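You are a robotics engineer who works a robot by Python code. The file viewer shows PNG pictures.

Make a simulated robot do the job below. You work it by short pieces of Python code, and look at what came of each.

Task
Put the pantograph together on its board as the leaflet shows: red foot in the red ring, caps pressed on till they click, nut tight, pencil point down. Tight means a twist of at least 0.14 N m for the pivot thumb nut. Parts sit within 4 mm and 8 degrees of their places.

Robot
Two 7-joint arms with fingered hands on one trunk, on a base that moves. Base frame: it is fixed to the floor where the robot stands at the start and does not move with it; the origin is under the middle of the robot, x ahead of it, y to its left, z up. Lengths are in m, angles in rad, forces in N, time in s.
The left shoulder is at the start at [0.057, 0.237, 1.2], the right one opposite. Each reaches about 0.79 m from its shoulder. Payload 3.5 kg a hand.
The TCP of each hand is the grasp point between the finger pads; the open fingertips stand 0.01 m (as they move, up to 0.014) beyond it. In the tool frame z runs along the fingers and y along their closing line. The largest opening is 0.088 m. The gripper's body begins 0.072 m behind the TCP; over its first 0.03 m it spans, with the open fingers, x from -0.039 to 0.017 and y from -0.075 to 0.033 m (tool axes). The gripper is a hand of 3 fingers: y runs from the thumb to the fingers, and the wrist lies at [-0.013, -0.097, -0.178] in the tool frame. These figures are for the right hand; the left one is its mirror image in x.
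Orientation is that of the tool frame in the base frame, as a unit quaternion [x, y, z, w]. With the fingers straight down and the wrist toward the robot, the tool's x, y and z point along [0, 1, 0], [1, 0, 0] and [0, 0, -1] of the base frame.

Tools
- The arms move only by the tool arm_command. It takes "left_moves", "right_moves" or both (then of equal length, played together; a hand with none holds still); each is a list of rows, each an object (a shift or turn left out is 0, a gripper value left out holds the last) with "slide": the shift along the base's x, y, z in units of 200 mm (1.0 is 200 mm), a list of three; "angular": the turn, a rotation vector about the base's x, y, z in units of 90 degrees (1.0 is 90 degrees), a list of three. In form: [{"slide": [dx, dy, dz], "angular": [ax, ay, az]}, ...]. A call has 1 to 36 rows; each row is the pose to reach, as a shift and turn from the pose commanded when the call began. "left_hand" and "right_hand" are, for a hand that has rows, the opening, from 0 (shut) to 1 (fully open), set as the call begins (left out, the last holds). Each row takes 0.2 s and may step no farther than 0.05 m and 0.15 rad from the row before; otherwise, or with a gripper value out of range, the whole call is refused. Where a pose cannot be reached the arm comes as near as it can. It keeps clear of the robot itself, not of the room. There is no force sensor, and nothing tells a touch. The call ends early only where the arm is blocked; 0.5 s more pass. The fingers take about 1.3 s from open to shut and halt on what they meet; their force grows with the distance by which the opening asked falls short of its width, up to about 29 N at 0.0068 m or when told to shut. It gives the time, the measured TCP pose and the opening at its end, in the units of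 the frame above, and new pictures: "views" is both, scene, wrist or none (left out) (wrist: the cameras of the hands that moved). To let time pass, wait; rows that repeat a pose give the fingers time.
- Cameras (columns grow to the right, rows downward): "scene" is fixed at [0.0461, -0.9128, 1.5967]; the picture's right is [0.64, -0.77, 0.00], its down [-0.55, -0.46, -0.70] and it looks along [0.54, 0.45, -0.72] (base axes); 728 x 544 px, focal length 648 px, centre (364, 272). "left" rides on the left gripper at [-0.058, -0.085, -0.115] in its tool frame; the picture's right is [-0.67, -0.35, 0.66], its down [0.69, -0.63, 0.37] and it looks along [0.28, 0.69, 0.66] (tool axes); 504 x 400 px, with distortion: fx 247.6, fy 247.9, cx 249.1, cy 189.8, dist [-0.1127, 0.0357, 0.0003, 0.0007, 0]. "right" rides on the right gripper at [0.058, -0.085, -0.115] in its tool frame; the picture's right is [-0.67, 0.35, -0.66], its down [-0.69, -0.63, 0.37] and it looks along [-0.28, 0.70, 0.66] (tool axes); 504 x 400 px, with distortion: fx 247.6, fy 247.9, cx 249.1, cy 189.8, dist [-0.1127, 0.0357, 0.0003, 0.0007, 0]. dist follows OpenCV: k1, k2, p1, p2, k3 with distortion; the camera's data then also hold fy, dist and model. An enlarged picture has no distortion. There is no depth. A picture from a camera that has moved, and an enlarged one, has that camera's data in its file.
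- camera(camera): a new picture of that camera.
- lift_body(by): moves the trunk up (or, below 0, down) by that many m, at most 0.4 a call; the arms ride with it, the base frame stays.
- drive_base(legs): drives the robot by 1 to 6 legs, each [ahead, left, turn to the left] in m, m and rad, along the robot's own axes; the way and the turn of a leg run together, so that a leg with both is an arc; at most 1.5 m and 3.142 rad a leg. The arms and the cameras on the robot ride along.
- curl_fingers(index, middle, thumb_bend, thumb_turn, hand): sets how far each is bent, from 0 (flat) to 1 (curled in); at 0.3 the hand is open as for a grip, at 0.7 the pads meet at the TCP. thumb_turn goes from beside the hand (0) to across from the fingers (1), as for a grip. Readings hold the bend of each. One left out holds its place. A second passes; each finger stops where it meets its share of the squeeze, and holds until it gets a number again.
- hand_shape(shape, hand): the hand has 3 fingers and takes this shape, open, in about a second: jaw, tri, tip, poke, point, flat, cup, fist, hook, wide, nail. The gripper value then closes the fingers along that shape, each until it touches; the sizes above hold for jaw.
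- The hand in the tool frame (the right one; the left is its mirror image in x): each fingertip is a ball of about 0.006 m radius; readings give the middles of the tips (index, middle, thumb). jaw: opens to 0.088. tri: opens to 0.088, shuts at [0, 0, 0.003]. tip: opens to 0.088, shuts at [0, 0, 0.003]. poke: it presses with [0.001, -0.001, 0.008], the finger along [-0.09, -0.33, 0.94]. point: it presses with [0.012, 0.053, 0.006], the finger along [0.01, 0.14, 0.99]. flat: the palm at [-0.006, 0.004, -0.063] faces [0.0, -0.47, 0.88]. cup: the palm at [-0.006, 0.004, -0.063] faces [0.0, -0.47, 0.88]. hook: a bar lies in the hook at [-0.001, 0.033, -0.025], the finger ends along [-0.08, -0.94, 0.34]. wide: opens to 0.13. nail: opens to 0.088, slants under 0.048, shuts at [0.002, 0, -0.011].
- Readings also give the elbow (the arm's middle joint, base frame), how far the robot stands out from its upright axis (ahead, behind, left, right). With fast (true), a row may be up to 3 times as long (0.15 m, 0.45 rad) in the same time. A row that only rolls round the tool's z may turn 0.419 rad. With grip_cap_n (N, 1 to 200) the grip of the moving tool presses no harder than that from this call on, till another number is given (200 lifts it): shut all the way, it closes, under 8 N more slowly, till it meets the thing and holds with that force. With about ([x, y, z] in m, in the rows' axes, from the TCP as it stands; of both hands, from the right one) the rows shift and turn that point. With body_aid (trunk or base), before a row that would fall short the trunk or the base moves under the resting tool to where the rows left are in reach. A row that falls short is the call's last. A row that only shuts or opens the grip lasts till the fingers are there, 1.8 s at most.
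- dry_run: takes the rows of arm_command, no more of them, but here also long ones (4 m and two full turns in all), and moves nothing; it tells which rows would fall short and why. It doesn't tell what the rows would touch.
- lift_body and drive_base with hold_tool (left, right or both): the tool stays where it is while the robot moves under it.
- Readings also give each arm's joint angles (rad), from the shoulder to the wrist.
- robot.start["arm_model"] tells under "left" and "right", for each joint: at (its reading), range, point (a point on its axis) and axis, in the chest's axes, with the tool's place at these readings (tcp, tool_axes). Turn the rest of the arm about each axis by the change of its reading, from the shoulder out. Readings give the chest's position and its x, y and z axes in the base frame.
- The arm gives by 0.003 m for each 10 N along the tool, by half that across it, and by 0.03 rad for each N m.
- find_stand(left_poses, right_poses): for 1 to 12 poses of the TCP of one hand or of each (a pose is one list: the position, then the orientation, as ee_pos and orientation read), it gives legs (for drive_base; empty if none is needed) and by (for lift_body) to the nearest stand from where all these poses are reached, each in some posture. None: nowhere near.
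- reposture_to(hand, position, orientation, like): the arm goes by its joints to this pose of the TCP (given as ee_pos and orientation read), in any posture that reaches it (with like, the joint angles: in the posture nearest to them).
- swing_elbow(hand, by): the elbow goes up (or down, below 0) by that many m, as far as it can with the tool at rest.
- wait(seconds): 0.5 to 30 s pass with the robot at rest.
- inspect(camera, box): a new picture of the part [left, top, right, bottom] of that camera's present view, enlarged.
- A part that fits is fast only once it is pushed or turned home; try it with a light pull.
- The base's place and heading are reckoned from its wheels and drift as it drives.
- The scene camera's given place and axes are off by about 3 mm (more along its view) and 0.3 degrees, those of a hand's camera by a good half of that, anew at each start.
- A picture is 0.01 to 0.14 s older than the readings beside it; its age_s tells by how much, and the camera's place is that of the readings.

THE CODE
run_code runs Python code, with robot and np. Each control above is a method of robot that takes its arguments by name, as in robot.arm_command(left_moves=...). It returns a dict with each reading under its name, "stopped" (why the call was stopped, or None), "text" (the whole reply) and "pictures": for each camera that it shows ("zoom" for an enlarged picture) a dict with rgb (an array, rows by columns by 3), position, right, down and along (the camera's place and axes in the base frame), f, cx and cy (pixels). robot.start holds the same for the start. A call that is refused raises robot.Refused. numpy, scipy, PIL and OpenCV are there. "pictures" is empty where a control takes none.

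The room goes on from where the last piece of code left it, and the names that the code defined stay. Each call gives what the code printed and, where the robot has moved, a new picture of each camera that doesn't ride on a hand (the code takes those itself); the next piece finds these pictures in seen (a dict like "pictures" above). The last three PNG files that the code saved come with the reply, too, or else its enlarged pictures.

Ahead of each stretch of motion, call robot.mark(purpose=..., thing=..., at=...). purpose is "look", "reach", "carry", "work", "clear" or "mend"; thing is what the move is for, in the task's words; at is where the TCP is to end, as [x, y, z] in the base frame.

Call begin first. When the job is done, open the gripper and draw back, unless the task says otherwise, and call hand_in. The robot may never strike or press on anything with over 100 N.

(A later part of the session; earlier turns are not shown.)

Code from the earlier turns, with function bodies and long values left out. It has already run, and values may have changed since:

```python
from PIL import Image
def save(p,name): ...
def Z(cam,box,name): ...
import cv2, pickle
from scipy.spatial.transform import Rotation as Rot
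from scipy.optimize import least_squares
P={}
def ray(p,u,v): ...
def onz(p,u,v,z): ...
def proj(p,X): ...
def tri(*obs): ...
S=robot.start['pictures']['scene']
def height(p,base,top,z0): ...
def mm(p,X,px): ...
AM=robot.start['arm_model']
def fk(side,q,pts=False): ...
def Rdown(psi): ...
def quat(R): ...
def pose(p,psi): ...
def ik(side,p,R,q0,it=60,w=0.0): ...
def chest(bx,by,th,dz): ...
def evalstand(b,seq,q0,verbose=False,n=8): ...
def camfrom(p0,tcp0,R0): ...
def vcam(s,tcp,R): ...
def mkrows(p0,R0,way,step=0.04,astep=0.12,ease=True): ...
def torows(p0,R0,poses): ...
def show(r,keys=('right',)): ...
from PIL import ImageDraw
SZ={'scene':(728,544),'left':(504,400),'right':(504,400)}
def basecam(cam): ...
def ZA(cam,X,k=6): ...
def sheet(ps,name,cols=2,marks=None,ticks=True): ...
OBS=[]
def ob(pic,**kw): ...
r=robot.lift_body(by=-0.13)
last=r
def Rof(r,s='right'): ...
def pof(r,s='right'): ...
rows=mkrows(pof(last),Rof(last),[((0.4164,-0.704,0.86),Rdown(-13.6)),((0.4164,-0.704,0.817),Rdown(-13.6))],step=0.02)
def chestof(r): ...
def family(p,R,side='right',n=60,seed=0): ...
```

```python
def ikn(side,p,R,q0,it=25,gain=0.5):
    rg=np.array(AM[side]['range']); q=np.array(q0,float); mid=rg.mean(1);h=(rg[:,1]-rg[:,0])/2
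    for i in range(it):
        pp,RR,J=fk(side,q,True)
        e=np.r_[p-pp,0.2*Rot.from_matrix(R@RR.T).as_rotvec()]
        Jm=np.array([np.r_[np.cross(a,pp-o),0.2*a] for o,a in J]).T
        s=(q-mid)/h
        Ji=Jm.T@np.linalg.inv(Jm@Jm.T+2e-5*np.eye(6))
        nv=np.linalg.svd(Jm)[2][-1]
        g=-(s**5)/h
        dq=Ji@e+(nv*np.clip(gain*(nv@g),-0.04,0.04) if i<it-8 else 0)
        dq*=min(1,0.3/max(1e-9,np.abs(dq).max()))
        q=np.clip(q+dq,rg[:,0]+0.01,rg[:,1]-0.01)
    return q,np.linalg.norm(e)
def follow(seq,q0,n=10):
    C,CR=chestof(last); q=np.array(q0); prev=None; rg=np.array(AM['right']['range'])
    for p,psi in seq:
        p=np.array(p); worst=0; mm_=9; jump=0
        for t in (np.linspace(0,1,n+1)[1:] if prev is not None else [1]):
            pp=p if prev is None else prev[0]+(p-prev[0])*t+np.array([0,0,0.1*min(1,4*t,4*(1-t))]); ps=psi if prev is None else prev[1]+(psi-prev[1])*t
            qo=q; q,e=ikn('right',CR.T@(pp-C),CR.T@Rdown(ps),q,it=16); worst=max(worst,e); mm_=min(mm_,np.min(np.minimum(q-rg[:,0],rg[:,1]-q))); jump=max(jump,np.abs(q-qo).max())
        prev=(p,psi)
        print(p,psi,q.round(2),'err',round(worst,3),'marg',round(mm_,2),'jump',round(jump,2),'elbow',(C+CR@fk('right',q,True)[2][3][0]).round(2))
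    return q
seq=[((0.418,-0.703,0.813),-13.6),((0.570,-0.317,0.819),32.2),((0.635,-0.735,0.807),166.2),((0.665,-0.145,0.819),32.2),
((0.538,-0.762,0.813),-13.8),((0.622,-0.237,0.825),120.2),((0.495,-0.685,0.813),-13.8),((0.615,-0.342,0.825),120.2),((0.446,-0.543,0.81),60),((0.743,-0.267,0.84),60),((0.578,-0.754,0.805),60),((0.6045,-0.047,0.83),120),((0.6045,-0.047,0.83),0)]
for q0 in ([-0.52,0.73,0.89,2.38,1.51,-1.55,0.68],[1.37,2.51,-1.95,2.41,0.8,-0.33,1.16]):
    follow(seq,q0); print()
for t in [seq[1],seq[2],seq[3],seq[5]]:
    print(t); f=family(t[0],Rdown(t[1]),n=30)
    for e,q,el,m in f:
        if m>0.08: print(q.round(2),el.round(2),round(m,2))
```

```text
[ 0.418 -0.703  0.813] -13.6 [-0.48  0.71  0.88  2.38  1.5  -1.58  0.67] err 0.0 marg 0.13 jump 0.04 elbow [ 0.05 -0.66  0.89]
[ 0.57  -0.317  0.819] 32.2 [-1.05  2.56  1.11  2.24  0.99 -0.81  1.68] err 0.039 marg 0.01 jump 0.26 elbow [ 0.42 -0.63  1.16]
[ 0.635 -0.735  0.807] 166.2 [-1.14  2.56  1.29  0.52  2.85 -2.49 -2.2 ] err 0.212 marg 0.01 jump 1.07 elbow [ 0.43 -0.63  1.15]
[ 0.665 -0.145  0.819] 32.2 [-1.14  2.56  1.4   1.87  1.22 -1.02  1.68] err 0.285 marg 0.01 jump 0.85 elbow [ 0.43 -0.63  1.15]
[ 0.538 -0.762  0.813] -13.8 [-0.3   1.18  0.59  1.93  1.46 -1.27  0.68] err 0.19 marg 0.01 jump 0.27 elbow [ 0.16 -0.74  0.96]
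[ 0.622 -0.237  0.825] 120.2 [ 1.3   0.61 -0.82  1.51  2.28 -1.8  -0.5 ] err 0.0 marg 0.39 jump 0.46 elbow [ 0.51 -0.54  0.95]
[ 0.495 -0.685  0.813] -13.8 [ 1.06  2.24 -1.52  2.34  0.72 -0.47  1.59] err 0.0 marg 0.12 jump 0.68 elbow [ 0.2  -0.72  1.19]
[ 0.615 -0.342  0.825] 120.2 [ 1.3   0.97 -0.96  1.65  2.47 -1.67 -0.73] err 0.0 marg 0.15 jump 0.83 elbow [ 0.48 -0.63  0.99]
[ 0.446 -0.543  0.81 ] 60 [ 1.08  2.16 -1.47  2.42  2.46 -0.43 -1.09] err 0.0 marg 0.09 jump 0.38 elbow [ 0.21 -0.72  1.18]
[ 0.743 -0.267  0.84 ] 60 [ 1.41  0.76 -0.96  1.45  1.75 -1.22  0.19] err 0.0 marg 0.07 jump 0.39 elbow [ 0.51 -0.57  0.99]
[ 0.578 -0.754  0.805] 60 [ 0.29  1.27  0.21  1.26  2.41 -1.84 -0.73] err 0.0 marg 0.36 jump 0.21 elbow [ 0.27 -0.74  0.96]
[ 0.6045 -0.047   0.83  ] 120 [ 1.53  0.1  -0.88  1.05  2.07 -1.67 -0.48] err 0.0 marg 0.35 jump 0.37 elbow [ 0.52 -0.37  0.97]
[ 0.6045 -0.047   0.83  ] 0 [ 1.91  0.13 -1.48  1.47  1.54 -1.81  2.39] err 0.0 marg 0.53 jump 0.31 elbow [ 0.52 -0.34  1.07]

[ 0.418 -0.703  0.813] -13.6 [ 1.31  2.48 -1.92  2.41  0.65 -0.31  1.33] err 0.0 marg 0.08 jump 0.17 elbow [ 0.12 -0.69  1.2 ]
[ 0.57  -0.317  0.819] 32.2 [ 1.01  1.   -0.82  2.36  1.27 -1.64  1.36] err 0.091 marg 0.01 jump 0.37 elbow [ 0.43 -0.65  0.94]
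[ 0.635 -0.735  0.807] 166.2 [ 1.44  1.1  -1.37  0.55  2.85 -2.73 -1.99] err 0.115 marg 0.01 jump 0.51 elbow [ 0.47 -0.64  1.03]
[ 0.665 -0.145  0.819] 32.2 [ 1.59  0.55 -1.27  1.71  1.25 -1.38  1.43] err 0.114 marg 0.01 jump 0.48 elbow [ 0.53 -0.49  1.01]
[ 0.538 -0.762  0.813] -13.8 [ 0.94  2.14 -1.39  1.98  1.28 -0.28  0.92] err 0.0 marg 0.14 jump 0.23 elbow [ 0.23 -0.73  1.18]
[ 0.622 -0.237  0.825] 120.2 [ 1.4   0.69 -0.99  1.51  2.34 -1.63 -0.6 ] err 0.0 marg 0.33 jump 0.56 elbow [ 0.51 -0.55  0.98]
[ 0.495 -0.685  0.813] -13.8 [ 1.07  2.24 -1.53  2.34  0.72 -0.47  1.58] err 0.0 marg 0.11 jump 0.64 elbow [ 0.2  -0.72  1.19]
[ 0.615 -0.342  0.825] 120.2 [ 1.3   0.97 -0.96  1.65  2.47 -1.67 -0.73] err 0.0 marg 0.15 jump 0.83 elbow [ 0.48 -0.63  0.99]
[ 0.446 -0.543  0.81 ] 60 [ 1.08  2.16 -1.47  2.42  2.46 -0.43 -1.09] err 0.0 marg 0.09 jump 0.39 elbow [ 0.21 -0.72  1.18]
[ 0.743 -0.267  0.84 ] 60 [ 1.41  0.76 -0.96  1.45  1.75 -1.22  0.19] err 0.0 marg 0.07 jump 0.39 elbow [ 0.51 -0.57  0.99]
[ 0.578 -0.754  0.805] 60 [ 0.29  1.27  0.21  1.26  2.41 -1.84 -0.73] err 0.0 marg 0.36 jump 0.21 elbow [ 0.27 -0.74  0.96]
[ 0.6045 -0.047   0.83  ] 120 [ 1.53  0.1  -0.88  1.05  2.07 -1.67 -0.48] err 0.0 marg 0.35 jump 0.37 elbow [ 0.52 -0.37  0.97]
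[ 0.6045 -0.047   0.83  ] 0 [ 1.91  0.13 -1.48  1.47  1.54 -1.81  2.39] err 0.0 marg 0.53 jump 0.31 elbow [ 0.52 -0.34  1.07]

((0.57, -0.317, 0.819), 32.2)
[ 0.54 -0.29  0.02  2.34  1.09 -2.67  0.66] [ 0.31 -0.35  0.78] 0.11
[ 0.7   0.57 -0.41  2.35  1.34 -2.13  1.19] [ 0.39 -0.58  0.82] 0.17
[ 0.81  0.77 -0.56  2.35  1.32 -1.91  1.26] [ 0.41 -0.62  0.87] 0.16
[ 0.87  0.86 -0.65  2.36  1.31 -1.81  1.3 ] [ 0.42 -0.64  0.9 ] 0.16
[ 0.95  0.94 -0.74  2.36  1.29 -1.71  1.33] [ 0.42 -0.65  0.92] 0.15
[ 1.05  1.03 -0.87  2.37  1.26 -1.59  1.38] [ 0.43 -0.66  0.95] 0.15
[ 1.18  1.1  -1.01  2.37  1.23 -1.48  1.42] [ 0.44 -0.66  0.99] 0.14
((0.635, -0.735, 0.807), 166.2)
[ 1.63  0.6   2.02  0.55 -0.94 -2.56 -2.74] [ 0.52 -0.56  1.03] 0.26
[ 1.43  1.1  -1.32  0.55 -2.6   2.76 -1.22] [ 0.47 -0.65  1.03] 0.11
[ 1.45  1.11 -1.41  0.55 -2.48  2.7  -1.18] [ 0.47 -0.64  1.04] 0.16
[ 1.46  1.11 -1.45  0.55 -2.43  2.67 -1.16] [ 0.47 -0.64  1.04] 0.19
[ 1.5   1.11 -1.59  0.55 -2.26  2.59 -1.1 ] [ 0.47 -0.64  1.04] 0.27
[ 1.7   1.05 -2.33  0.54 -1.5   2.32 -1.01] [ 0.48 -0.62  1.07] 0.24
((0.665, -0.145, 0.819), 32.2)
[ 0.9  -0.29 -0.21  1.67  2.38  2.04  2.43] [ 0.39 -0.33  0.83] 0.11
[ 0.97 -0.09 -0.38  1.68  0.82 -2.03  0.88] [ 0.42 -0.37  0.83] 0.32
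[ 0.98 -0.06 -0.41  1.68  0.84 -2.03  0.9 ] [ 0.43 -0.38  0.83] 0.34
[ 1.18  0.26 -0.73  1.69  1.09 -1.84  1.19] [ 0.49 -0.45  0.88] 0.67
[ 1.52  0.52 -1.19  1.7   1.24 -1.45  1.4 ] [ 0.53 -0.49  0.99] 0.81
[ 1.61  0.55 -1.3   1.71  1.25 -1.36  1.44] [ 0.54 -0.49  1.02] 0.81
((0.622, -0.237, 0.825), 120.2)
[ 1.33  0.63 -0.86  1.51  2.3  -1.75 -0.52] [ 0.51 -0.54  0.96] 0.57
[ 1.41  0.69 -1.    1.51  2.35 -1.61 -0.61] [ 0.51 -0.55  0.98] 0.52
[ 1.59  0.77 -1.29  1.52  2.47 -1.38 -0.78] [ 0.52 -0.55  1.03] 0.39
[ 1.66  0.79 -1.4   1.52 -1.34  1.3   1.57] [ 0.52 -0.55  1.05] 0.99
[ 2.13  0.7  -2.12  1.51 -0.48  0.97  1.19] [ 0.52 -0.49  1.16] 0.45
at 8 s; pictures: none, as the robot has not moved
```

```python
def chest(bx,by,th,dz):
    Rb=Rot.from_euler('z',th,degrees=True).as_matrix()
    fx=np.interp(-dz,[0,.138,.27],[0.002,.052,.12]);pit=np.interp(-dz,[0,.138,.27],[.094,.262,.45])
    return np.array([bx,by,0])+Rb@np.array([fx,0,1.1936+dz]),Rb@Rot.from_euler('y',pit).as_matrix()
# fast fk
_m=AM['right'];_ax=np.array(_m['axis']);_ax/=np.linalg.norm(_ax,axis=1)[:,None];_pt=np.array(_m['point']);_at=np.array(_m['at']);_tcp=np.array(_m['tcp']);_TR=Rot.from_matrix(np.array(_m['tool_axes']).T).as_matrix();RG=np.array(_m['range'])
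_K=[np.array([[0,-a[2],a[1]],[a[2],0,-a[0]],[-a[1],a[0],0]]) for a in _ax];_K2=[k@k for k in _K];I3=np.eye(3)
def ffk(q):
    R=I3;t=np.zeros(3);O=np.zeros((7,3));A=np.zeros((7,3));d=q-_at;s=np.sin(d);c=1-np.cos(d)
    for i in range(7):
        O[i]=R@_pt[i]+t;A[i]=R@_ax[i]; Ri=I3+s[i]*_K[i]+c[i]*_K2[i]; R=R@Ri; t=O[i]-R@_pt[i]
    return R@_tcp+t,R@_TR,O,A
def fik(p,R,q,marg=0.08,it=40):
    q=np.array(q,float);lo=RG[:,0]+marg;hi=RG[:,1]-marg;q=np.clip(q,lo,hi)
    for _ in range(it):
        pp,RR,O,A=ffk(q); e=np.r_[p-pp,0.2*cv2.Rodrigues(R@RR.T)[0][:,0]]
        n=np.linalg.norm(e)
        if n<3e-4: break
        J=np.vstack([np.cross(A,pp-O).T,0.2*A.T]); w=np.ones(7)
        for k in range(3):
            Jw=J*w; dq=Jw.T@np.linalg.solve(Jw@Jw.T+2e-4*np.eye(6),e)
            bad=((q<=lo+1e-9)&(dq<0))|((q>=hi-1e-9)&(dq>0))
            if not bad.any(): break
            w[bad]=0
        q=np.clip(q+dq*min(1,0.3/max(1e-9,np.abs(dq).max())),lo,hi)
    return q,n
Hl=np.array([0.605,-0.847]);dl=np.array([0.239,0.971])
for b in [(0.1275,-0.218,0,-0.138),(0.1275,-0.218,0,-0.2),(0.1275,-0.218,15,-0.138),(0.12,-0.32,0,-0.138),(0.12,-0.32,10,-0.138),(0.12,-0.32,20,-0.138),(0.12,-0.32,20,-0.07),(0.1,-0.42,0,-0.138),(0.1,-0.42,15,-0.138),(0.1,-0.42,15,-0.07),(0.08,-0.55,0,-0.138),(0.08,-0.55,0,-0.07)]:
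    C,CR=chest(*b); o=[]
    for s in (0.11,0.15,0.215):
        p=np.r_[Hl+s*dl,0.81]; q,e=fik(CR.T@(p-C),CR.T@Rdown(166.2),[1.4,1.0,-1.2,0.8,2.7,-2.5,-1.9]); o.append((round(e,3),))
        if s==0.15: qq=q
    print(b,o,qq.round(2))
```

```text
(0.1275, -0.218, 0, -0.138) [(np.float64(0.014),), (np.float64(0.021),), (np.float64(0.024),)] [ 1.41  1.22 -1.33  0.86  2.78 -2.46 -1.99]
(0.1275, -0.218, 0, -0.2) [(np.float64(0.037),), (np.float64(0.039),), (np.float64(0.042),)] [ 1.85  1.54 -1.76  1.32  2.78 -2.2  -2.03]
(0.1275, -0.218, 15, -0.138) [(np.float64(0.012),), (np.float64(0.015),), (np.float64(0.017),)] [ 0.77  1.6  -0.79  1.13  2.78 -2.41 -1.99]
(0.12, -0.32, 0, -0.138) [(np.float64(0.022),), (np.float64(0.023),), (np.float64(0.024),)] [ 1.46  1.2  -1.34  1.17  2.78 -2.29 -1.76]
(0.12, -0.32, 10, -0.138) [(np.float64(0.016),), (np.float64(0.017),), (np.float64(0.017),)] [ 1.22  1.48 -1.19  1.37  2.78 -2.24 -1.77]
(0.12, -0.32, 20, -0.138) [(np.float64(0.016),), (np.float64(0.016),), (np.float64(0.016),)] [ 1.36  1.78 -1.6   1.5   2.78 -1.96 -2.05]
(0.12, -0.32, 20, -0.07) [(np.float64(0.0),), (np.float64(0.0),), (np.float64(0.0),)] [ 0.86  1.48 -1.11  1.18  2.76 -2.13 -1.99]
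(0.1, -0.42, 0, -0.138) [(np.float64(0.024),), (np.float64(0.023),), (np.float64(0.022),)] [ 1.51  1.02 -1.32  1.17  2.78 -2.24 -1.59]
(0.1, -0.42, 15, -0.138) [(np.float64(0.015),), (np.float64(0.015),), (np.float64(0.014),)] [ 1.17  1.45 -1.08  1.49  2.78 -2.17 -1.57]
(0.1, -0.42, 15, -0.07) [(np.float64(0.0),), (np.float64(0.0),), (np.float64(0.0),)] [ 1.11  1.2  -1.18  1.16  2.74 -2.19 -1.71]
(0.08, -0.55, 0, -0.138) [(np.float64(0.02),), (np.float64(0.013),), (np.float64(0.0),)] [ 1.44  0.59 -0.88  0.94  2.78 -2.67 -1.08]
(0.08, -0.55, 0, -0.07) [(np.float64(0.0),), (np.float64(0.002),), (np.float64(0.025),)] [ 1.51  0.26 -1.3   0.2   2.77 -2.43 -1.73]
at 8 s; pictures: none, as the robot has not moved
```

```python
def minlean(b,p,psi,q0,marg=0.06):
    C,CR=chest(*b); R=CR.T@Rdown(psi); pp=CR.T@(np.array(p)-C)
    def f(q):
        a,RR,_,_=ffk(q); rv=CR@cv2.Rodrigues(RR@R.T)[0][:,0]
        return np.r_[(a-pp)*100,rv*[1,1,10]]
    s=least_squares(f,np.clip(q0,RG[:,0]+marg+1e-3,RG[:,1]-marg-1e-3),bounds=(RG[:,0]+marg,RG[:,1]-marg))
    return s.x,np.degrees(s.fun[3:5]),np.linalg.norm(s.fun[:3])/100
for b in [(0.1275,-0.218,0,-0.138),(0.1275,-0.218,0,-0.11),(0.1275,-0.218,15,-0.10),(0.1275,-0.218,20,-0.07),(0.12,-0.30,10,-0.08),(0.12,-0.30,15,-0.07),(0.12,-0.30,20,-0.05),(0.13,-0.35,0,-0.09)]:
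    for s in (0.14,):
        q,l,e=minlean(b,np.r_[Hl+s*dl,0.81],166.2,np.array([1.4,1.0,-1.2,0.8,2.7,-2.5,-1.9])); print(b,s,q.round(2),l.round(1),round(e,4))
P['l2a']=Z('left',[330,60,504,290],'a.png')
```

```text
(0.1275, -0.218, 0, -0.138) 0.14 [ 1.36  1.22 -1.19  0.89  2.8  -2.59 -1.87] [-2.2 -3.9] 0.0
(0.1275, -0.218, 0, -0.11) 0.14 [ 1.33  0.99 -1.11  0.5   2.8  -2.8  -1.89] [-0. -0.] 0.0
(0.1275, -0.218, 15, -0.1) 0.14 [ 0.91  1.44 -1.02  0.87  2.8  -2.46 -2.09] [0. 0.] 0.0
(0.1275, -0.218, 20, -0.07) 0.14 [ 0.61  1.38 -0.67  0.78  2.67 -2.5  -2.1 ] [0. 0.] 0.0
(0.12, -0.3, 10, -0.08) 0.14 [ 1.12  1.26 -1.21  0.98  2.78 -2.34 -1.92] [0. 0.] 0.0
(0.12, -0.3, 15, -0.07) 0.14 [ 1.02  1.37 -1.25  1.03  2.77 -2.21 -2.03] [0. 0.] 0.0
(0.12, -0.3, 20, -0.05) 0.14 [ 0.83  1.42 -1.15  1.02  2.73 -2.14 -2.11] [0. 0.] 0.0
(0.13, -0.35, 0, -0.09) 0.14 [ 1.25  0.98 -1.1   0.99  2.79 -2.55 -1.59] [0. 0.] 0.0
at 8 s; pictures: a.png
```

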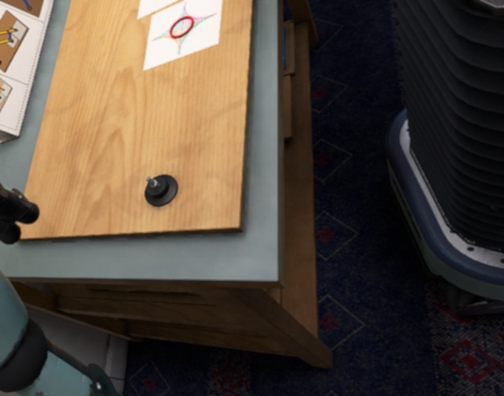

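```python
def jpath(q0,q1,n=10):
    C,CR=chestof(last)
    for t in np.linspace(0,1,n+1):
        q=np.array(q0)*(1-t)+np.array(q1)*t; p,R,O,A=ffk(q); R=CR@R
        print(round(t,1),C+CR@p,R[:,2].round(2),'psi %.0f'%np.degrees(np.arctan2(R[1,1],R[0,1])),(C+CR@O[3]).round(2))
C,CR=chestof(last); qn=np.array(last['right_joint angles'])
print('model err',C+CR@ffk(qn)[0]-pof(last))
for z in (0.87,0.89):
  for like in ([1.37,2.51,-1.95,2.41,0.8,-0.33,1.16],[1.0,2.47,-1.6,2.41,0.4,-0.25,1.6]):
    q1,e=fik(CR.T@(np.array([0.4164,-0.704,z])-C),CR.T@Rdown(-13.6),like,marg=0.01); print(z,q1.round(2),e)
q1,e=fik(CR.T@(np.array([0.4164,-0.704,0.86])-C),CR.T@Rdown(-13.6),[1.37,2.51,-1.95,2.41,0.8,-0.33,1.16],marg=0.01); print(q1.round(2),e)
jpath(qn,q1)
# self motion at the present pose
for sg in (1,-1):
    q=qn.copy(); p0,R0,_,_=ffk(q); prev=None
    for i in range(12):
        pp,RR,O,A=ffk(q); J=np.vstack([np.cross(A,pp-O).T,0.2*A.T]); nv=np.linalg.svd(J)[2][-1]
        nv*= np.sign(nv[0])*sg if prev is None else np.sign(nv@prev); prev=nv
        q,e=fik(p0,R0,q+0.25*nv,marg=-1)
        if i%2: print(sg,q.round(2),(C+CR@ffk(q)[2][3]).round(2))
```

```text
model err [-0.0023  0.0014  0.003 ]
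0.87 [ 0.86  2.56 -1.46  2.4   1.05 -0.11  1.07] 0.02061146255222846
0.87 [ 1.11  2.56 -1.64  2.42  1.15 -0.25  0.95] 0.021325228260207586
0.89 [ 1.25  2.56 -1.61  2.4   1.58 -0.45  0.65] 0.03319974250047674
0.89 [ 1.28  2.56 -1.63  2.4   1.59 -0.47  0.64] 0.03387188938937632
[ 0.97  2.56 -1.57  2.42  0.78 -0.16  1.3 ] 0.010761511921710508
0.0 [ 0.4649 -0.6655  0.8892] [-0.05  0.01 -1.  ] psi -0 [ 0.17 -0.65  1.27]
0.1 [ 0.4651 -0.6639  0.8885] [-0.03  0.03 -1.  ] psi -0 [ 0.17 -0.65  1.27]
0.2 [ 0.4656 -0.6645  0.8878] [ 0.    0.05 -1.  ] psi -1 [ 0.17 -0.65  1.27]
0.3 [ 0.4657 -0.6671  0.8868] [ 0.03  0.05 -1.  ] psi -2 [ 0.16 -0.65  1.26]
0.4 [ 0.465  -0.6715  0.8852] [ 0.06  0.05 -1.  ] psi -3 [ 0.16 -0.66  1.26]
0.5 [ 0.4628 -0.6773  0.8826] [ 0.07  0.05 -1.  ] psi -5 [ 0.16 -0.66  1.26]
0.6 [ 0.4589 -0.6839  0.8788] [ 0.08  0.03 -1.  ] psi -7 [ 0.15 -0.66  1.26]
0.7 [ 0.4531 -0.6907  0.8738] [ 0.07  0.02 -1.  ] psi -8 [ 0.15 -0.66  1.25]
0.8 [ 0.4451 -0.697   0.8676] [ 0.06  0.01 -1.  ] psi -10 [ 0.15 -0.66  1.25]
0.9 [ 0.435  -0.7021  0.8603] [ 0.03  0.   -1.  ] psi -12 [ 0.14 -0.66  1.25]
1.0 [ 0.4232 -0.7052  0.8521] [-0.01  0.   -1.  ] psi -14 [ 0.14 -0.66  1.25]
1 [ 0.96  2.53 -1.3   2.39 -1.35  0.31  3.21] [ 0.15 -0.67  1.25]
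1 [ 1.27  2.5  -1.48  2.39 -1.58  0.52  3.27] [ 0.13 -0.68  1.21]
1 [ 1.62  2.5  -1.7   2.39 -1.76  0.74  3.23] [ 0.11 -0.7   1.17]
1 [ 1.96  2.55 -1.9   2.38 -1.91  0.99  3.15] [ 0.09 -0.71  1.11]
1 [ 2.28  2.63 -2.06  2.37 -2.07  1.25  3.03] [ 0.09 -0.71  1.05]
1 [ 2.57  2.75 -2.17  2.36 -2.26  1.54  2.87] [ 0.1  -0.7   0.99]
-1 [ 0.67  2.59 -1.14  2.38 -0.64  0.14  2.67] [ 0.18 -0.64  1.28]
-1 [ 0.62  2.61 -1.11  2.38 -0.28  0.12  2.33] [ 0.19 -0.64  1.29]
-1 [ 0.57  2.62 -1.09  2.38  0.08  0.11  1.99] [ 0.2  -0.63  1.29]
-1 [ 0.52  2.64 -1.07  2.37  0.44  0.13  1.64] [ 0.21 -0.63  1.3 ]
-1 [ 0.45  2.66 -1.04  2.37  0.79  0.16  1.3 ] [ 0.22 -0.62  1.3 ]
-1 [ 0.33  2.72 -1.    2.37  1.11  0.27  0.96] [ 0.24 -0.6   1.31]
at 8 s; pictures: none, as the robot has not moved
```

```python
from scipy.optimize import minimize
def bestmarg(b,p,psi,seeds):
    C,CR=chest(*b); R=CR.T@Rdown(psi); pp=CR.T@(np.array(p)-C); best=(-1,None)
    for s in seeds:
        lo,hi=0.0,0.6; qb=None; q=np.array(s)
        q,e=fik(pp,R,q,marg=0.0)
        if e>1e-3: continue
        qb=q
        for _ in range(5):
            m=(lo+hi)/2; q,e=fik(pp,R,qb,marg=m,it=25)
            if e<1e-3: lo=m;qb=q
            else: hi=m
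        el=C+CR@ffk(qb)[2][3]
        if lo>best[0] and el[2]>0.93 and qb[2]<0.3: best=(lo,qb)
    return best
seeds=[[1.2,2.2,-1.7,2.3,0.8,-0.4,1.3],[1.3,0.9,-1.1,1.8,1.5,-1.4,1.0],[1.4,0.8,-1.1,1.4,2.4,-1.6,-0.7]]
lst={'sb pick':((0.4164,-0.704,0.817),-13.6),'sb up':((0.4164,-0.704,0.875),-13.6),'sb mid':((0.51,-0.55,0.875),10),'sb over':((0.57,-0.317,0.87),32),'sb place':((0.57,-0.317,0.82),32),
'lb place':((0.68,-0.165,0.82),32),'sy pick':((0.538,-0.762,0.817),-13.8),'ly up':((0.495,-0.685,0.90),-13.8),'sy place':((0.622,-0.237,0.825),120),'ly place':((0.615,-0.342,0.825),120),'B':((0.743,-0.267,0.84),50),'O0':((0.6045,-0.047,0.83),0),'O120':((0.6045,-0.047,0.83),120)}
for dz in (0,-0.04,-0.07,-0.1):
    print(dz,{k:round(bestmarg((0.1275,-0.218,0,dz),*v,seeds)[0],2) for k,v in lst.items()})
```

```text
0 {'sb pick': 0.45, 'sb up': 0.32, 'sb mid': 0.28, 'sb over': 0.49, 'sb place': 0.58, 'lb place': 0.58, 'sy pick': 0.58, 'ly up': 0.41, 'sy place': 0.58, 'ly place': 0.58, 'B': 0.58, 'O0': 0.28, 'O120': -1}
-0.04 {'sb pick': 0.32, 'sb up': 0.21, 'sb mid': 0.17, 'sb over': 0.36, 'sb place': 0.43, 'lb place': 0.58, 'sy pick': 0.58, 'ly up': 0.3, 'sy place': 0.58, 'ly place': 0.58, 'B': 0.58, 'O0': 0.38, 'O120': 0.3}
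-0.07 {'sb pick': 0.22, 'sb up': 0.15, 'sb mid': 0.06, 'sb over': 0.24, 'sb place': 0.32, 'lb place': 0.58, 'sy pick': 0.58, 'ly up': 0.24, 'sy place': 0.58, 'ly place': 0.58, 'B': 0.58, 'O0': 0.43, 'O120': 0.43}
-0.1 {'sb pick': 0.17, 'sb up': 0.07, 'sb mid': 0.04, 'sb over': 0.17, 'sb place': 0.22, 'lb place': 0.58, 'sy pick': 0.54, 'ly up': 0.19, 'sy place': 0.58, 'ly place': -1, 'B': 0.58, 'O0': 0.47, 'O120': 0.52}
at 8 s; pictures: none, as the robot has not moved
```

```python
P['r2a']=ZA('right',(0.4264,-0.6625,0.8313),6)
P['r2b']=ZA('right',(0.4064,-0.7457,0.8307),6)
P['r2c']=ZA('right',(0.518,-0.58,0.835),6)
P['r2d']=ZA('right',(0.525,-0.67,0.818),4)
P['r2e']=ZA('right',(0.61,-0.59,0.86),6)
P['r2f']=ZA('right',(0.487,-0.838,0.818),5)
sheet([P['r2a'],P['r2b']],'a.png');sheet([P['r2c'],P['r2d']],'b.png');sheet([P['r2e'],P['r2f']],'c.png')
```

```text
a.png tile 504 396
b.png tile 504 396
c.png tile 504 396
at 8 s; pictures: a.png, b.png, c.png
```

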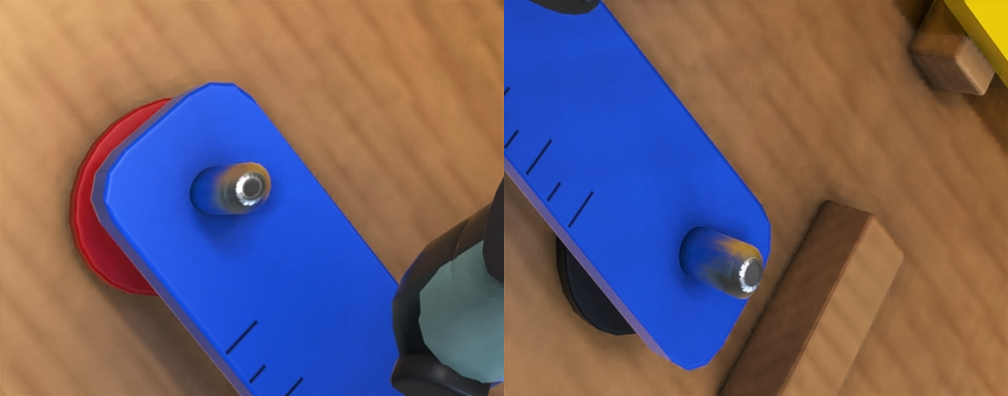

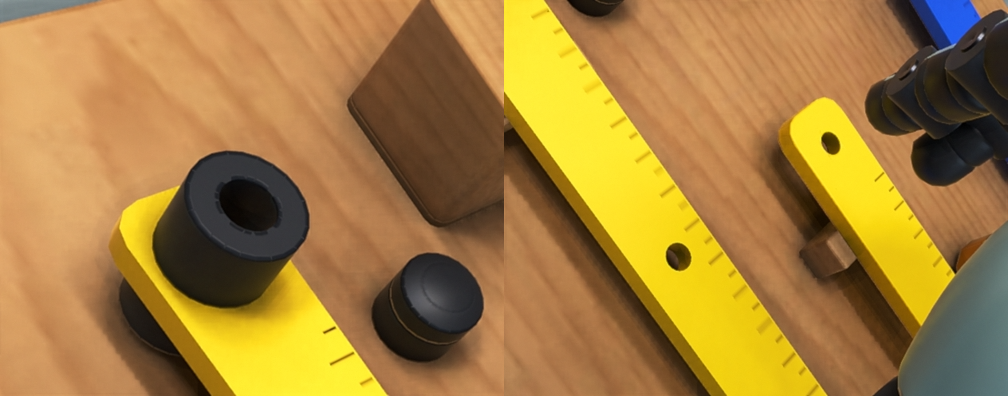

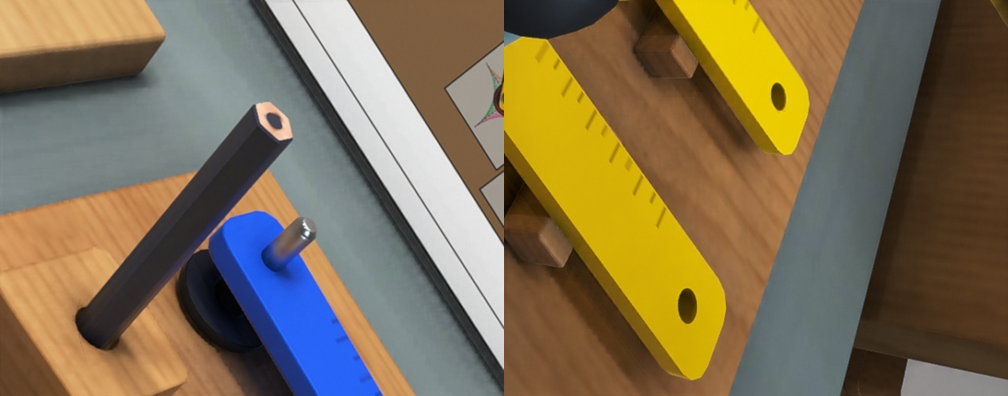

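```python
ob('r2a',sbT=(252,187.5)); ob('r2b',sbC=(752.5-504,274.5)); ob('r2c',lyP=(248,205)); ob('r2d',lyC=(678.5-504,256.5),sy1=(830.5-504,143))
ob('r2e',pen=(274,121),lbB=(309,226)); ob('r2f',lyB=(687.5-504,306),sy2=(778.5-504,96.5)); ob('s3',lyB=(320,329),sy2=(526,182))
def alltri(names=None):
    out={}
    for k in sorted(set(o[1] for o in OBS)):
        if names and k not in names: continue
        l=[(P[a],u,v) for a,n,u,v in OBS if n==k]
        if len(l)>1: X,e=tri(*l); out[k]=X; print(k,X,e)
    return out
alltri()
robot.mark(purpose='reach',thing='short blue bar',at=[0.467,-0.667,0.886])
r=robot.lift_body(by=0.10,hold_tool='both'); last=r; show(r,('left','right')); print(r['chest position'],r['chest axes'],r['trunk travel left (down, up)'])
rows=mkrows(pof(last),Rof(last),[((0.4164,-0.704,0.85),Rdown(-13.6)),((0.4164,-0.704,0.817),Rdown(-13.6))],step=0.02)
print(robot.dry_run(right_moves=rows)['text'])
```

```text
lbA [ 0.6448 -0.6807  0.8269] [0.0004, 0.0004]
lbB [ 0.6676 -0.5973  0.829 ] [0.0011, 0.0001, 0.001]
lyB [ 0.4574 -0.8295  0.8156] [0.0007, 0.0007]
lyC [ 0.498  -0.6628  0.8171] [0.0006, 0.0003, 0.0008]
lyP [ 0.5187 -0.5796  0.8325] [0.0008, 0.0005, 0.001]
pen [ 0.5908 -0.5862  0.8857] [0.0011, 0.0003, 0.0008]
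sbC [ 0.4063 -0.7456  0.8303] [0.0001, 0.0004, 0.0005]
sbT [ 0.4263 -0.6624  0.8309] [0.0001, 0.0004, 0.0004]
sy1 [ 0.5557 -0.68    0.8162] [0.0005, 0.0008, 0.001]
sy2 [ 0.5147 -0.8467  0.8155] [0.0007, 0.0007]
trayFar [ 0.7244 -0.5741  0.7959] [0.0001, 0.0001]
t 10.2 stopped None
left [0.5501 0.1512 1.0512] psi -59.98 zaxis [-0.0016  0.0058 -1.    ] w 0.0877 q [ 0.36  1.47  0.09  1.85  2.44 -1.64 -0.14] elbow [0.2518, 0.3194, 1.1393]
right [ 0.468  -0.6689  0.8848] psi 0.09 zaxis [-0.0594  0.0056 -0.9982] w 0.0877 q [-0.43  2.37 -0.42  2.18 -0.59 -0.3   2.93] elbow [0.27, -0.6826, 1.3374]
[0.1398, -0.2158, 1.1619] [[0.992, -0.0019, -0.1266], [0.0019, 1.0, -0.0001], [0.1266, -0.0001, 0.992]] [-0.24, 0.215]
every row is in reach
right fingertips at the last pose, as now bent (base frame): [[0.465, -0.71, 0.817], [0.462, -0.724, 0.816], [0.367, -0.692, 0.817]]
at 10 s; pictures: scene
```

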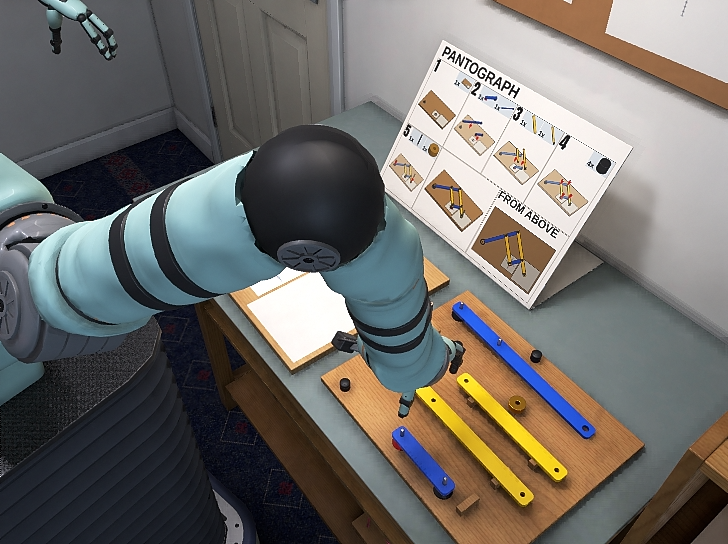

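```python
way=[((0.4164,-0.704,0.85),Rdown(-13.6)),((0.4164,-0.704,0.817),Rdown(-13.6)),((0.4164,-0.704,0.87),Rdown(-13.6)),((0.50,-0.55,0.875),Rdown(5)),((0.57,-0.317,0.86),Rdown(32.2)),((0.57,-0.317,0.82),Rdown(32.2))]
rows=mkrows(pof(last),Rof(last),way,step=0.04)
print(len(rows),robot.dry_run(right_moves=rows)['text'])
way2=way+[((0.57,-0.317,0.90),Rdown(32.2),0.1),((0.538,-0.762,0.90),Rdown(-13.8),0.15),((0.538,-0.762,0.82),Rdown(-13.8),0.1),((0.622,-0.237,0.87),Rdown(120),0.15)]
rows=mkrows(pof(last),Rof(last),way2,step=0.1,astep=0.4)
print(len(rows),robot.dry_run(right_moves=rows)['text'])
C,CR=chestof(last); qn=np.array(last['right_joint angles'])
q1,e=fik(CR.T@(np.array([0.4164,-0.704,0.855])-C),CR.T@Rdown(-13.6),[0.9,2.1,-1.5,2.2,0.8,-0.4,1.3],marg=0.2); print(q1.round(2),e)
jpath(qn,q1)
```

```text
19 every row is in reach
right fingertips at the last pose, as now bent (base frame): [[0.608, -0.286, 0.82], [0.616, -0.297, 0.819], [0.527, -0.343, 0.82]]
20 every row is in reach
right fingertips at the last pose, as now bent (base frame): [[0.593, -0.197, 0.87], [0.604, -0.189, 0.869], [0.646, -0.28, 0.87]]
[ 1.09  2.11 -1.95  2.26  0.07 -0.45  2.04] 0.00015972823634945697
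0.0 [ 0.4668 -0.6663  0.8873] [-0.06  0.01 -1.  ] psi 0 [ 0.27 -0.68  1.34]
0.1 [ 0.4638 -0.6902  0.8986] [-0.02 -0.03 -1.  ] psi -3 [ 0.25 -0.68  1.34]
0.2 [ 0.4585 -0.7098  0.9063] [ 0.01 -0.06 -1.  ] psi -6 [ 0.23 -0.69  1.34]
0.3 [ 0.4518 -0.7248  0.9098] [ 0.03 -0.07 -1.  ] psi -8 [ 0.21 -0.7   1.34]
0.4 [ 0.4445 -0.735   0.9093] [ 0.05 -0.08 -1.  ] psi -10 [ 0.2  -0.7   1.33]
0.5 [ 0.4374 -0.7403  0.905 ] [ 0.06 -0.08 -1.  ] psi -12 [ 0.19 -0.71  1.32]
0.6 [ 0.4311 -0.7408  0.8978] [ 0.06 -0.07 -1.  ] psi -14 [ 0.18 -0.71  1.31]
0.7 [ 0.4258 -0.737   0.8882] [ 0.05 -0.06 -1.  ] psi -15 [ 0.17 -0.72  1.3 ]
0.8 [ 0.4218 -0.7291  0.8774] [ 0.04 -0.04 -1.  ] psi -15 [ 0.16 -0.72  1.29]
0.9 [ 0.4188 -0.7178  0.866 ] [ 0.02 -0.02 -1.  ] psi -15 [ 0.16 -0.73  1.28]
1.0 [ 0.4165 -0.704   0.855 ] [-0. -0. -1.] psi -14 [ 0.16 -0.73  1.27]
at 10 s; pictures: scene
```

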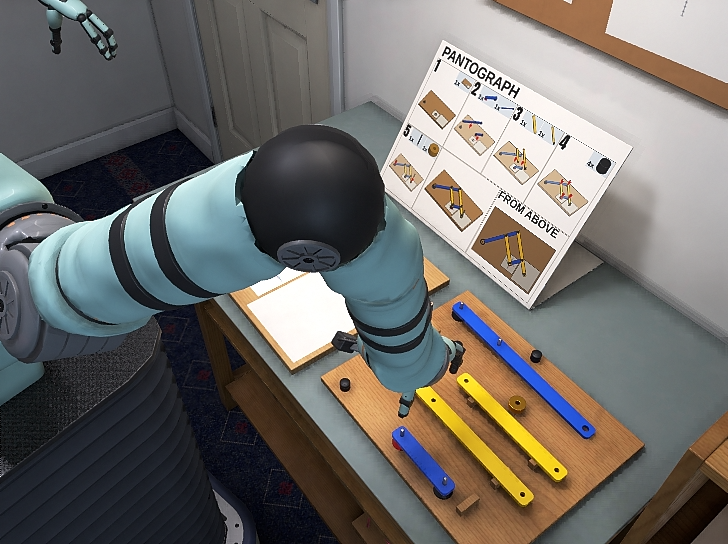

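```python
cmd=[pof(last),Rof(last)]
LOG=[]
def send(poses,hand=None,cap=None,dry=False,**kw):
    global last,cmd
    rows=torows(cmd[0],cmd[1],poses)
    if dry: 
        t=robot.dry_run(right_moves=rows)['text']; print(len(rows),t); return t
    a=dict(right_moves=rows,**kw)
    if hand is not None: a['right_hand']=float(hand)
    if cap is not None: a['grip_cap_n']=cap
    r=robot.arm_command(**a); last=r; LOG.append(r)
    cmd=[np.array(poses[-1][0],float),poses[-1][1]]
    show(r); print('  err mm',((pof(r)-cmd[0])*1000).round(1),'deg',np.degrees(Rot.from_matrix(Rof(r)@cmd[1].T).as_rotvec()).round(2))
    if r['stopped']: print(r['text'])
    return r
def lin(way,step=0.04,astep=0.12,start=None):
    s=start or cmd
    ps=[np.array(s[0],float)]+[np.array(w[0],float) for w in way]; Rs=[s[1]]+[w[1] for w in way]; poses=[]
    for i in range(len(way)):
        rv=Rot.from_matrix(Rs[i+1]@Rs[i].T).as_rotvec(); sp=way[i][2] if len(way[i])>2 else step
        n=max(1,int(np.ceil(max(np.linalg.norm(ps[i+1]-ps[i])/sp,np.linalg.norm(rv)/astep)-1e-6)))
        for k in range(1,n+1): poses.append((ps[i]+(ps[i+1]-ps[i])*k/n,Rot.from_rotvec(rv*k/n).as_matrix()@Rs[i]))
    return poses
robot.mark(purpose='reach',thing='short blue bar',at=[0.4163,-0.704,0.817])
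r=send(lin([((0.425,-0.698,0.862),Rdown(-11)),((0.4163,-0.704,0.842),Rdown(-13.5))],step=0.02),hand=0.5)
print(r['right_fingertips'],r['right_bend'])
P['r3']=robot.camera(camera='right')['pictures']['right']; 
P['r3a']=ZA('right',(0.4264,-0.6625,0.8313),6);P['r3b']=ZA('right',(0.4064,-0.7457,0.8307),6);P['r3c']=ZA('right',pof(last),3)
sheet([P['r3'],P['r3c']],'a.png');sheet([P['r3a'],P['r3b']],'b.png')
P['s7']=ZA('scene',(0.4163,-0.704,0.835),6);save(P['s7'],'c.png')
```

```text
t 12.4 stopped None
right [ 0.415  -0.7044  0.8444] psi -13.56 zaxis [ 0.0053 -0.0035 -1.    ] w 0.0434 q [-0.33  2.15 -0.67  2.23 -0.32 -0.57  2.74] elbow [0.2318, -0.7204, 1.2926]
  err mm [-1.3 -0.4  2.4] deg [-0.2  -0.3  -0.06]
[[0.0052, 0.028, 0.0035], [-0.0082, 0.0279, 0.0029], [-0.0008, -0.0275, 0.002]] [0.5, 0.5, 0.5, 1.0]
a.png tile 504 400
b.png tile 504 396
at 12 s; pictures: scene, a.png, b.png, c.png
```

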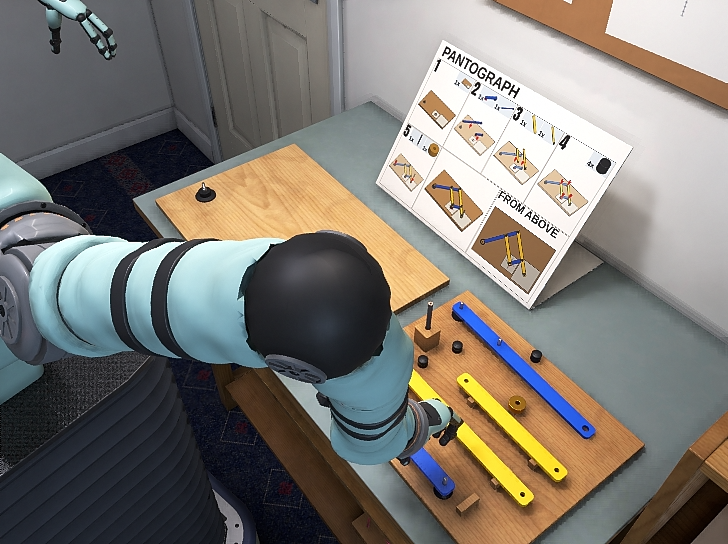

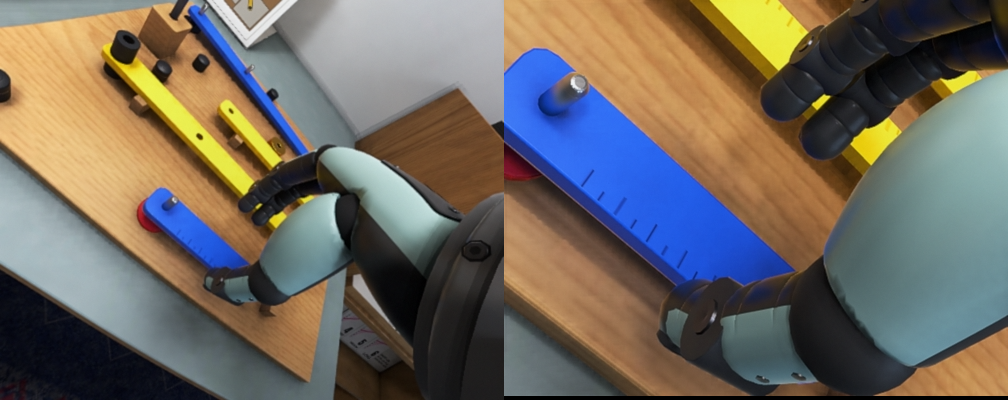

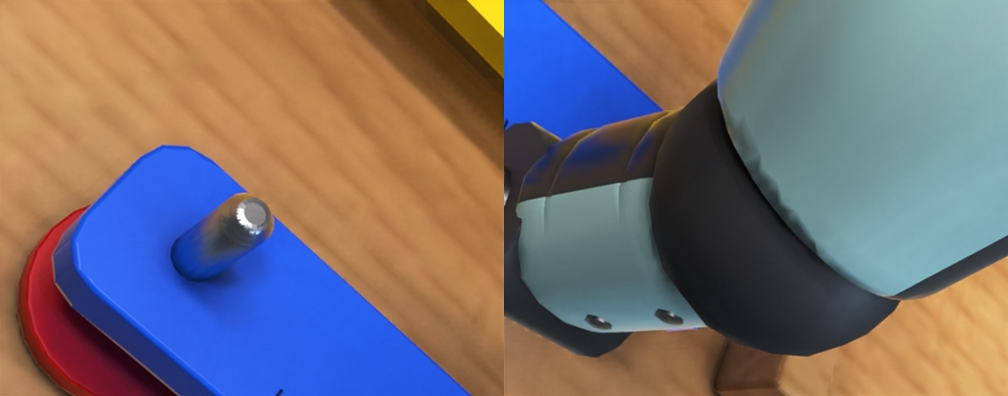

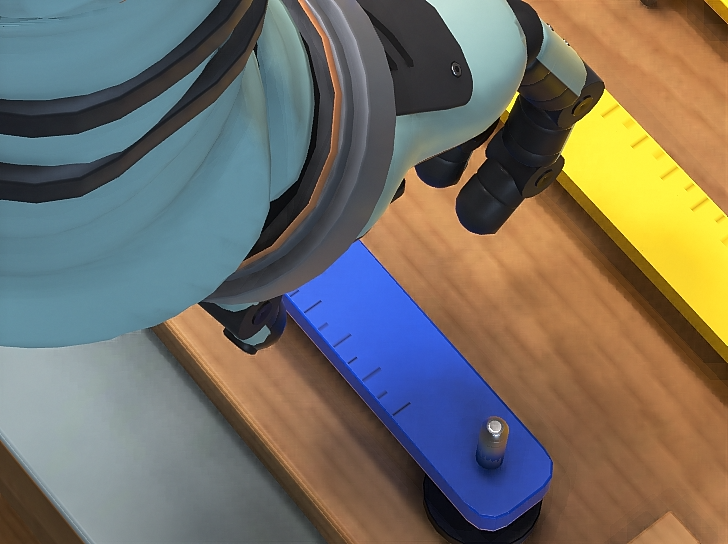

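```python
ob('r3a',sbT=(254.5,213.5)); ob('s7',sbC=(494.5,427))
alltri(['sbT','sbC'])
print(tri(*[(P[a],u,v) for a,n,u,v in OBS if n=='sbT' and a[0]=='r']))
def tips(r,s='right'): return pof(r,s)+np.array(r[s+'_fingertips'])@Rof(r,s).T
def over(p,circles=(),pts=(),lines=(),scale=1):
    im=Image.fromarray(p['rgb']).copy()
    if scale!=1: im=im.resize((im.width*scale,im.height*scale),Image.BICUBIC)
    d=ImageDraw.Draw(im); f=lambda X:(proj(p,X)+0.5)*scale-0.5
    for X,rad in circles:
        u,v=f(X); rr=scale*rad*p['f']/((np.array(X)-p['position'])@p['along']); d.ellipse([u-rr,v-rr,u+rr,v+rr],outline=(0,255,0))
    for X in pts:
        u,v=f(X); d.line([u-4,v,u+4,v],fill=(255,0,255)); d.line([u,v-4,u,v+4],fill=(255,0,255))
    for L in lines:
        d.line([tuple(f(X)) for X in L],fill=(0,255,0))
    return dict(p,rgb=np.array(im))
def ring(X,rad,n=36,R=None):
    a=np.linspace(0,2*np.pi,n+1); c=np.c_[np.cos(a),np.sin(a),0*a]*rad
    return np.array(X)+(c if R is None else c@R.T)
P['r3d']=ZA('right',tips(last)[:2].mean(0),6)
cs=[(t,0.006) for t in tips(last)]
save(over(P['r3d'],cs,scale=2),'a.png'); save(over(P['s7'],cs,pts=[(0.4063,-0.7456,0.8303)]),'b.png')
```

```text
sbC [ 0.4064 -0.7456  0.8303] [0.0, 0.0004, 0.0005, 0.0001]
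sbT [ 0.4263 -0.6625  0.8297] [0.0008, 0.0006, 0.0, 0.001]
(array([ 0.4272, -0.6634,  0.8262]), [0.0002, 0.0002, 0.0001])
at 12 s; pictures: a.png, b.png
```

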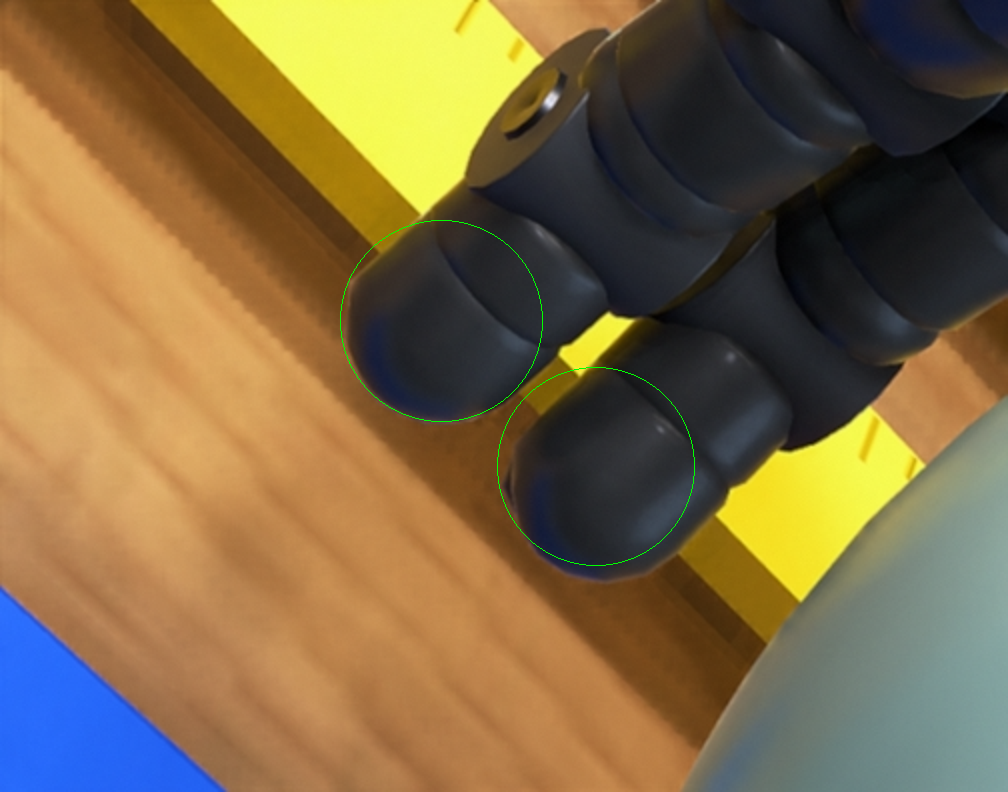

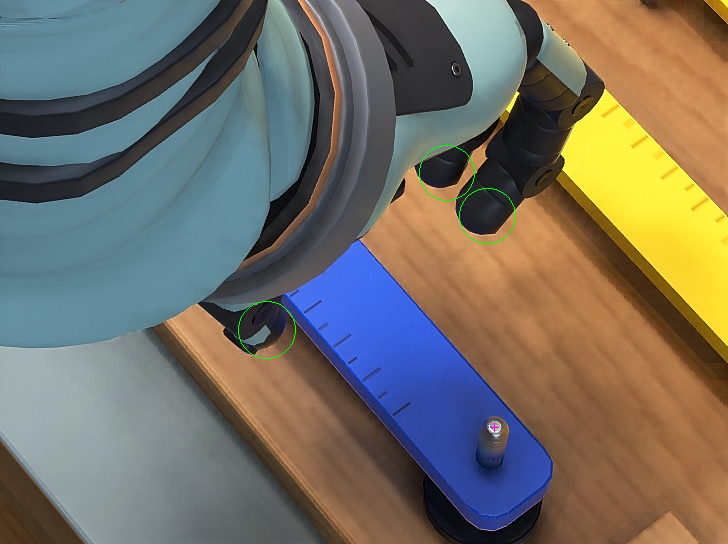

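```python
def camof(name): return {'s':'scene','r':'right','l':'left'}[name[0]]
KNOWN={}  # name -> (xyz, sigma)
tp=tips(last)
KNOWN['tipI3']=(tp[0],0.0006);KNOWN['tipM3']=(tp[1],0.0006)
ob('r3d',tipI3=(447/2,321/2),tipM3=(609/2,479/2)); ob('s7',tipI3=(443,160),tipM3=(484,206))
COR={c:np.zeros(6) for c in SZ}
def corr(p,c,extra=None):
    c=np.array(c)+(0 if extra is None else extra)
    M=np.array([p['right'],p['down'],p['along']]).T; U,_,V=np.linalg.svd(M); M=U@V
    M2=M@cv2.Rodrigues(np.array(c[3:],float))[0]
    return dict(p,position=p['position']+M@c[:3],right=M2[:,0],down=M2[:,1],along=M2[:,2])
GRP={}
def gkey(p): return tuple(np.round(p['position'],4))
def cp(name):
    p=P[name]; return corr(p,COR[camof(name)],GRP.get(gkey(p)))
CONS=[]
def BA(verbose=True):
    names=sorted(k for k in set(o[1] for o in OBS) if k in KNOWN or len(set(gkey(P[o[0]]) for o in OBS if o[1]==k))>1)
    obs=[o for o in OBS if o[1] in names]
    groups=sorted(set(gkey(P[o[0]]) for o in obs if camof(o[0])!='scene'))
    X0=[KNOWN[k][0] if k in KNOWN else tri(*[(P[a],u,v) for a,n,u,v in obs if n==k])[0] for k in names]
    cams=list(SZ); n0=18+6*len(groups)
    pics=sorted(set(o[0] for o in obs)); 
    idx={a:[(names.index(n),u,v) for b,n,u,v in obs if b==a] for a in pics}
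    def f(x,det=False):
        X=x[n0:].reshape(-1,3); res=[]; D=[]
        for a in pics:
            c=cams.index(camof(a)); g=None if c==0 else x[18+6*groups.index(gkey(P[a])):][:6]
            p=corr(P[a],x[6*c:6*c+6],g); ii=[i for i,_,_ in idx[a]]; uv=np.array([[u,v] for _,u,v in idx[a]])
            e=proj(p,X[ii])-uv; sg=np.array([4.0 if names[i].startswith('tip') else 1.2 for i in ii])[:,None]; res.append((e/sg).ravel())
            if det: D+= [(a,names[i],ee.round(1)) for i,ee in zip(ii,e) if np.abs(ee).max()>2.5]
        if det: return D
        res.append(x[:6]/np.array([.004,.004,.006,.006,.006,.006]))
        for c in (1,2): res.append(x[6*c:6*c+6]/np.array([.0015,.0015,.002,.003,.003,.003]))
        res.append((x[18:n0].reshape(-1,6)/np.array([.0003]*3+[.0012]*3)).ravel())
        for k,(Xk,s) in KNOWN.items():
            if k in names: res.append((X[names.index(k)]-Xk)/s)
        for a,b in CONS:
            if a in names and b in names: res.append([(X[names.index(a),2]-X[names.index(b),2])/0.0001])
        return np.concatenate(res)
    s=least_squares(f,np.r_[np.zeros(n0),np.ravel(X0)],x_scale=1e-3)
    for c in range(3): COR[cams[c]]=s.x[6*c:6*c+6]
    for i,g in enumerate(groups): GRP[g]=s.x[18+6*i:24+6*i]
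    W={k:s.x[n0+3*i:n0+3*i+3] for i,k in enumerate(names)}
    if verbose:
        print('cost',round(2*s.cost,1),'n',len(s.fun)-len(s.x),f(s.x,True))
        for c in cams: print(c,(COR[c][:3]*1000).round(1),np.degrees(COR[c][3:]).round(2))
        for k in names:
            if not k.startswith('tip'): print(k,W[k])
    return W
CONS+=[('sbT','sbC'),('sy1','sy2'),('lyB','lyC'),('lyC','sy1')]
W=BA()
for a,b in [('sbT','sbC'),('sy1','sy2'),('lyB','lyC'),('lyC','lyP'),('lbA','lbB')]: print(a,b,np.linalg.norm((W[a]-W[b])[:2]),np.degrees(np.arctan2(*(W[a]-W[b])[[1,0]])))
print(height(cp('r3a'),(201,251),(254.5,213.5),W['sbT'][2]-0.0145), onz(cp('r3a'),201,251,W['sbT'][2]-0.015))
```

```text
cost 6.9 n 41 []
scene [ 1.2  1.6 -2.7] [ 0.01 -0.04  0.06]
left [-0.  0.  0.] [0. 0. 0.]
right [-0.5 -0.4  0.5] [-0.05 -0.03  0.  ]
lbA [ 0.6475 -0.6813  0.8221]
lbB [ 0.6689 -0.5974  0.8267]
lyB [ 0.458  -0.8314  0.8125]
lyC [ 0.4996 -0.6632  0.8125]
lyP [ 0.5207 -0.5789  0.828 ]
pen [ 0.5917 -0.5861  0.8839]
sbC [ 0.4066 -0.7469  0.8267]
sbT [ 0.4271 -0.6627  0.8267]
sy1 [ 0.5573 -0.6805  0.8125]
sy2 [ 0.5156 -0.8486  0.8125]
trayFar [ 0.728  -0.5736  0.7904]
sbT sbC 0.08660902411360169 76.29646601582442
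sy1 sy2 0.1732288281700976 76.05897372640356
lyB lyC 0.1732902658922473 -103.90595711333626
lyC lyP 0.08687894512377752 -104.01750269896192
lbA lbB 0.08656290343101336 -104.26544463960694
(np.float64(0.013013444030001375), array([ 0.4281, -0.6629,  0.8122])) [ 0.4283 -0.6631  0.8117]
at 12 s; pictures: none, as the robot has not moved
```

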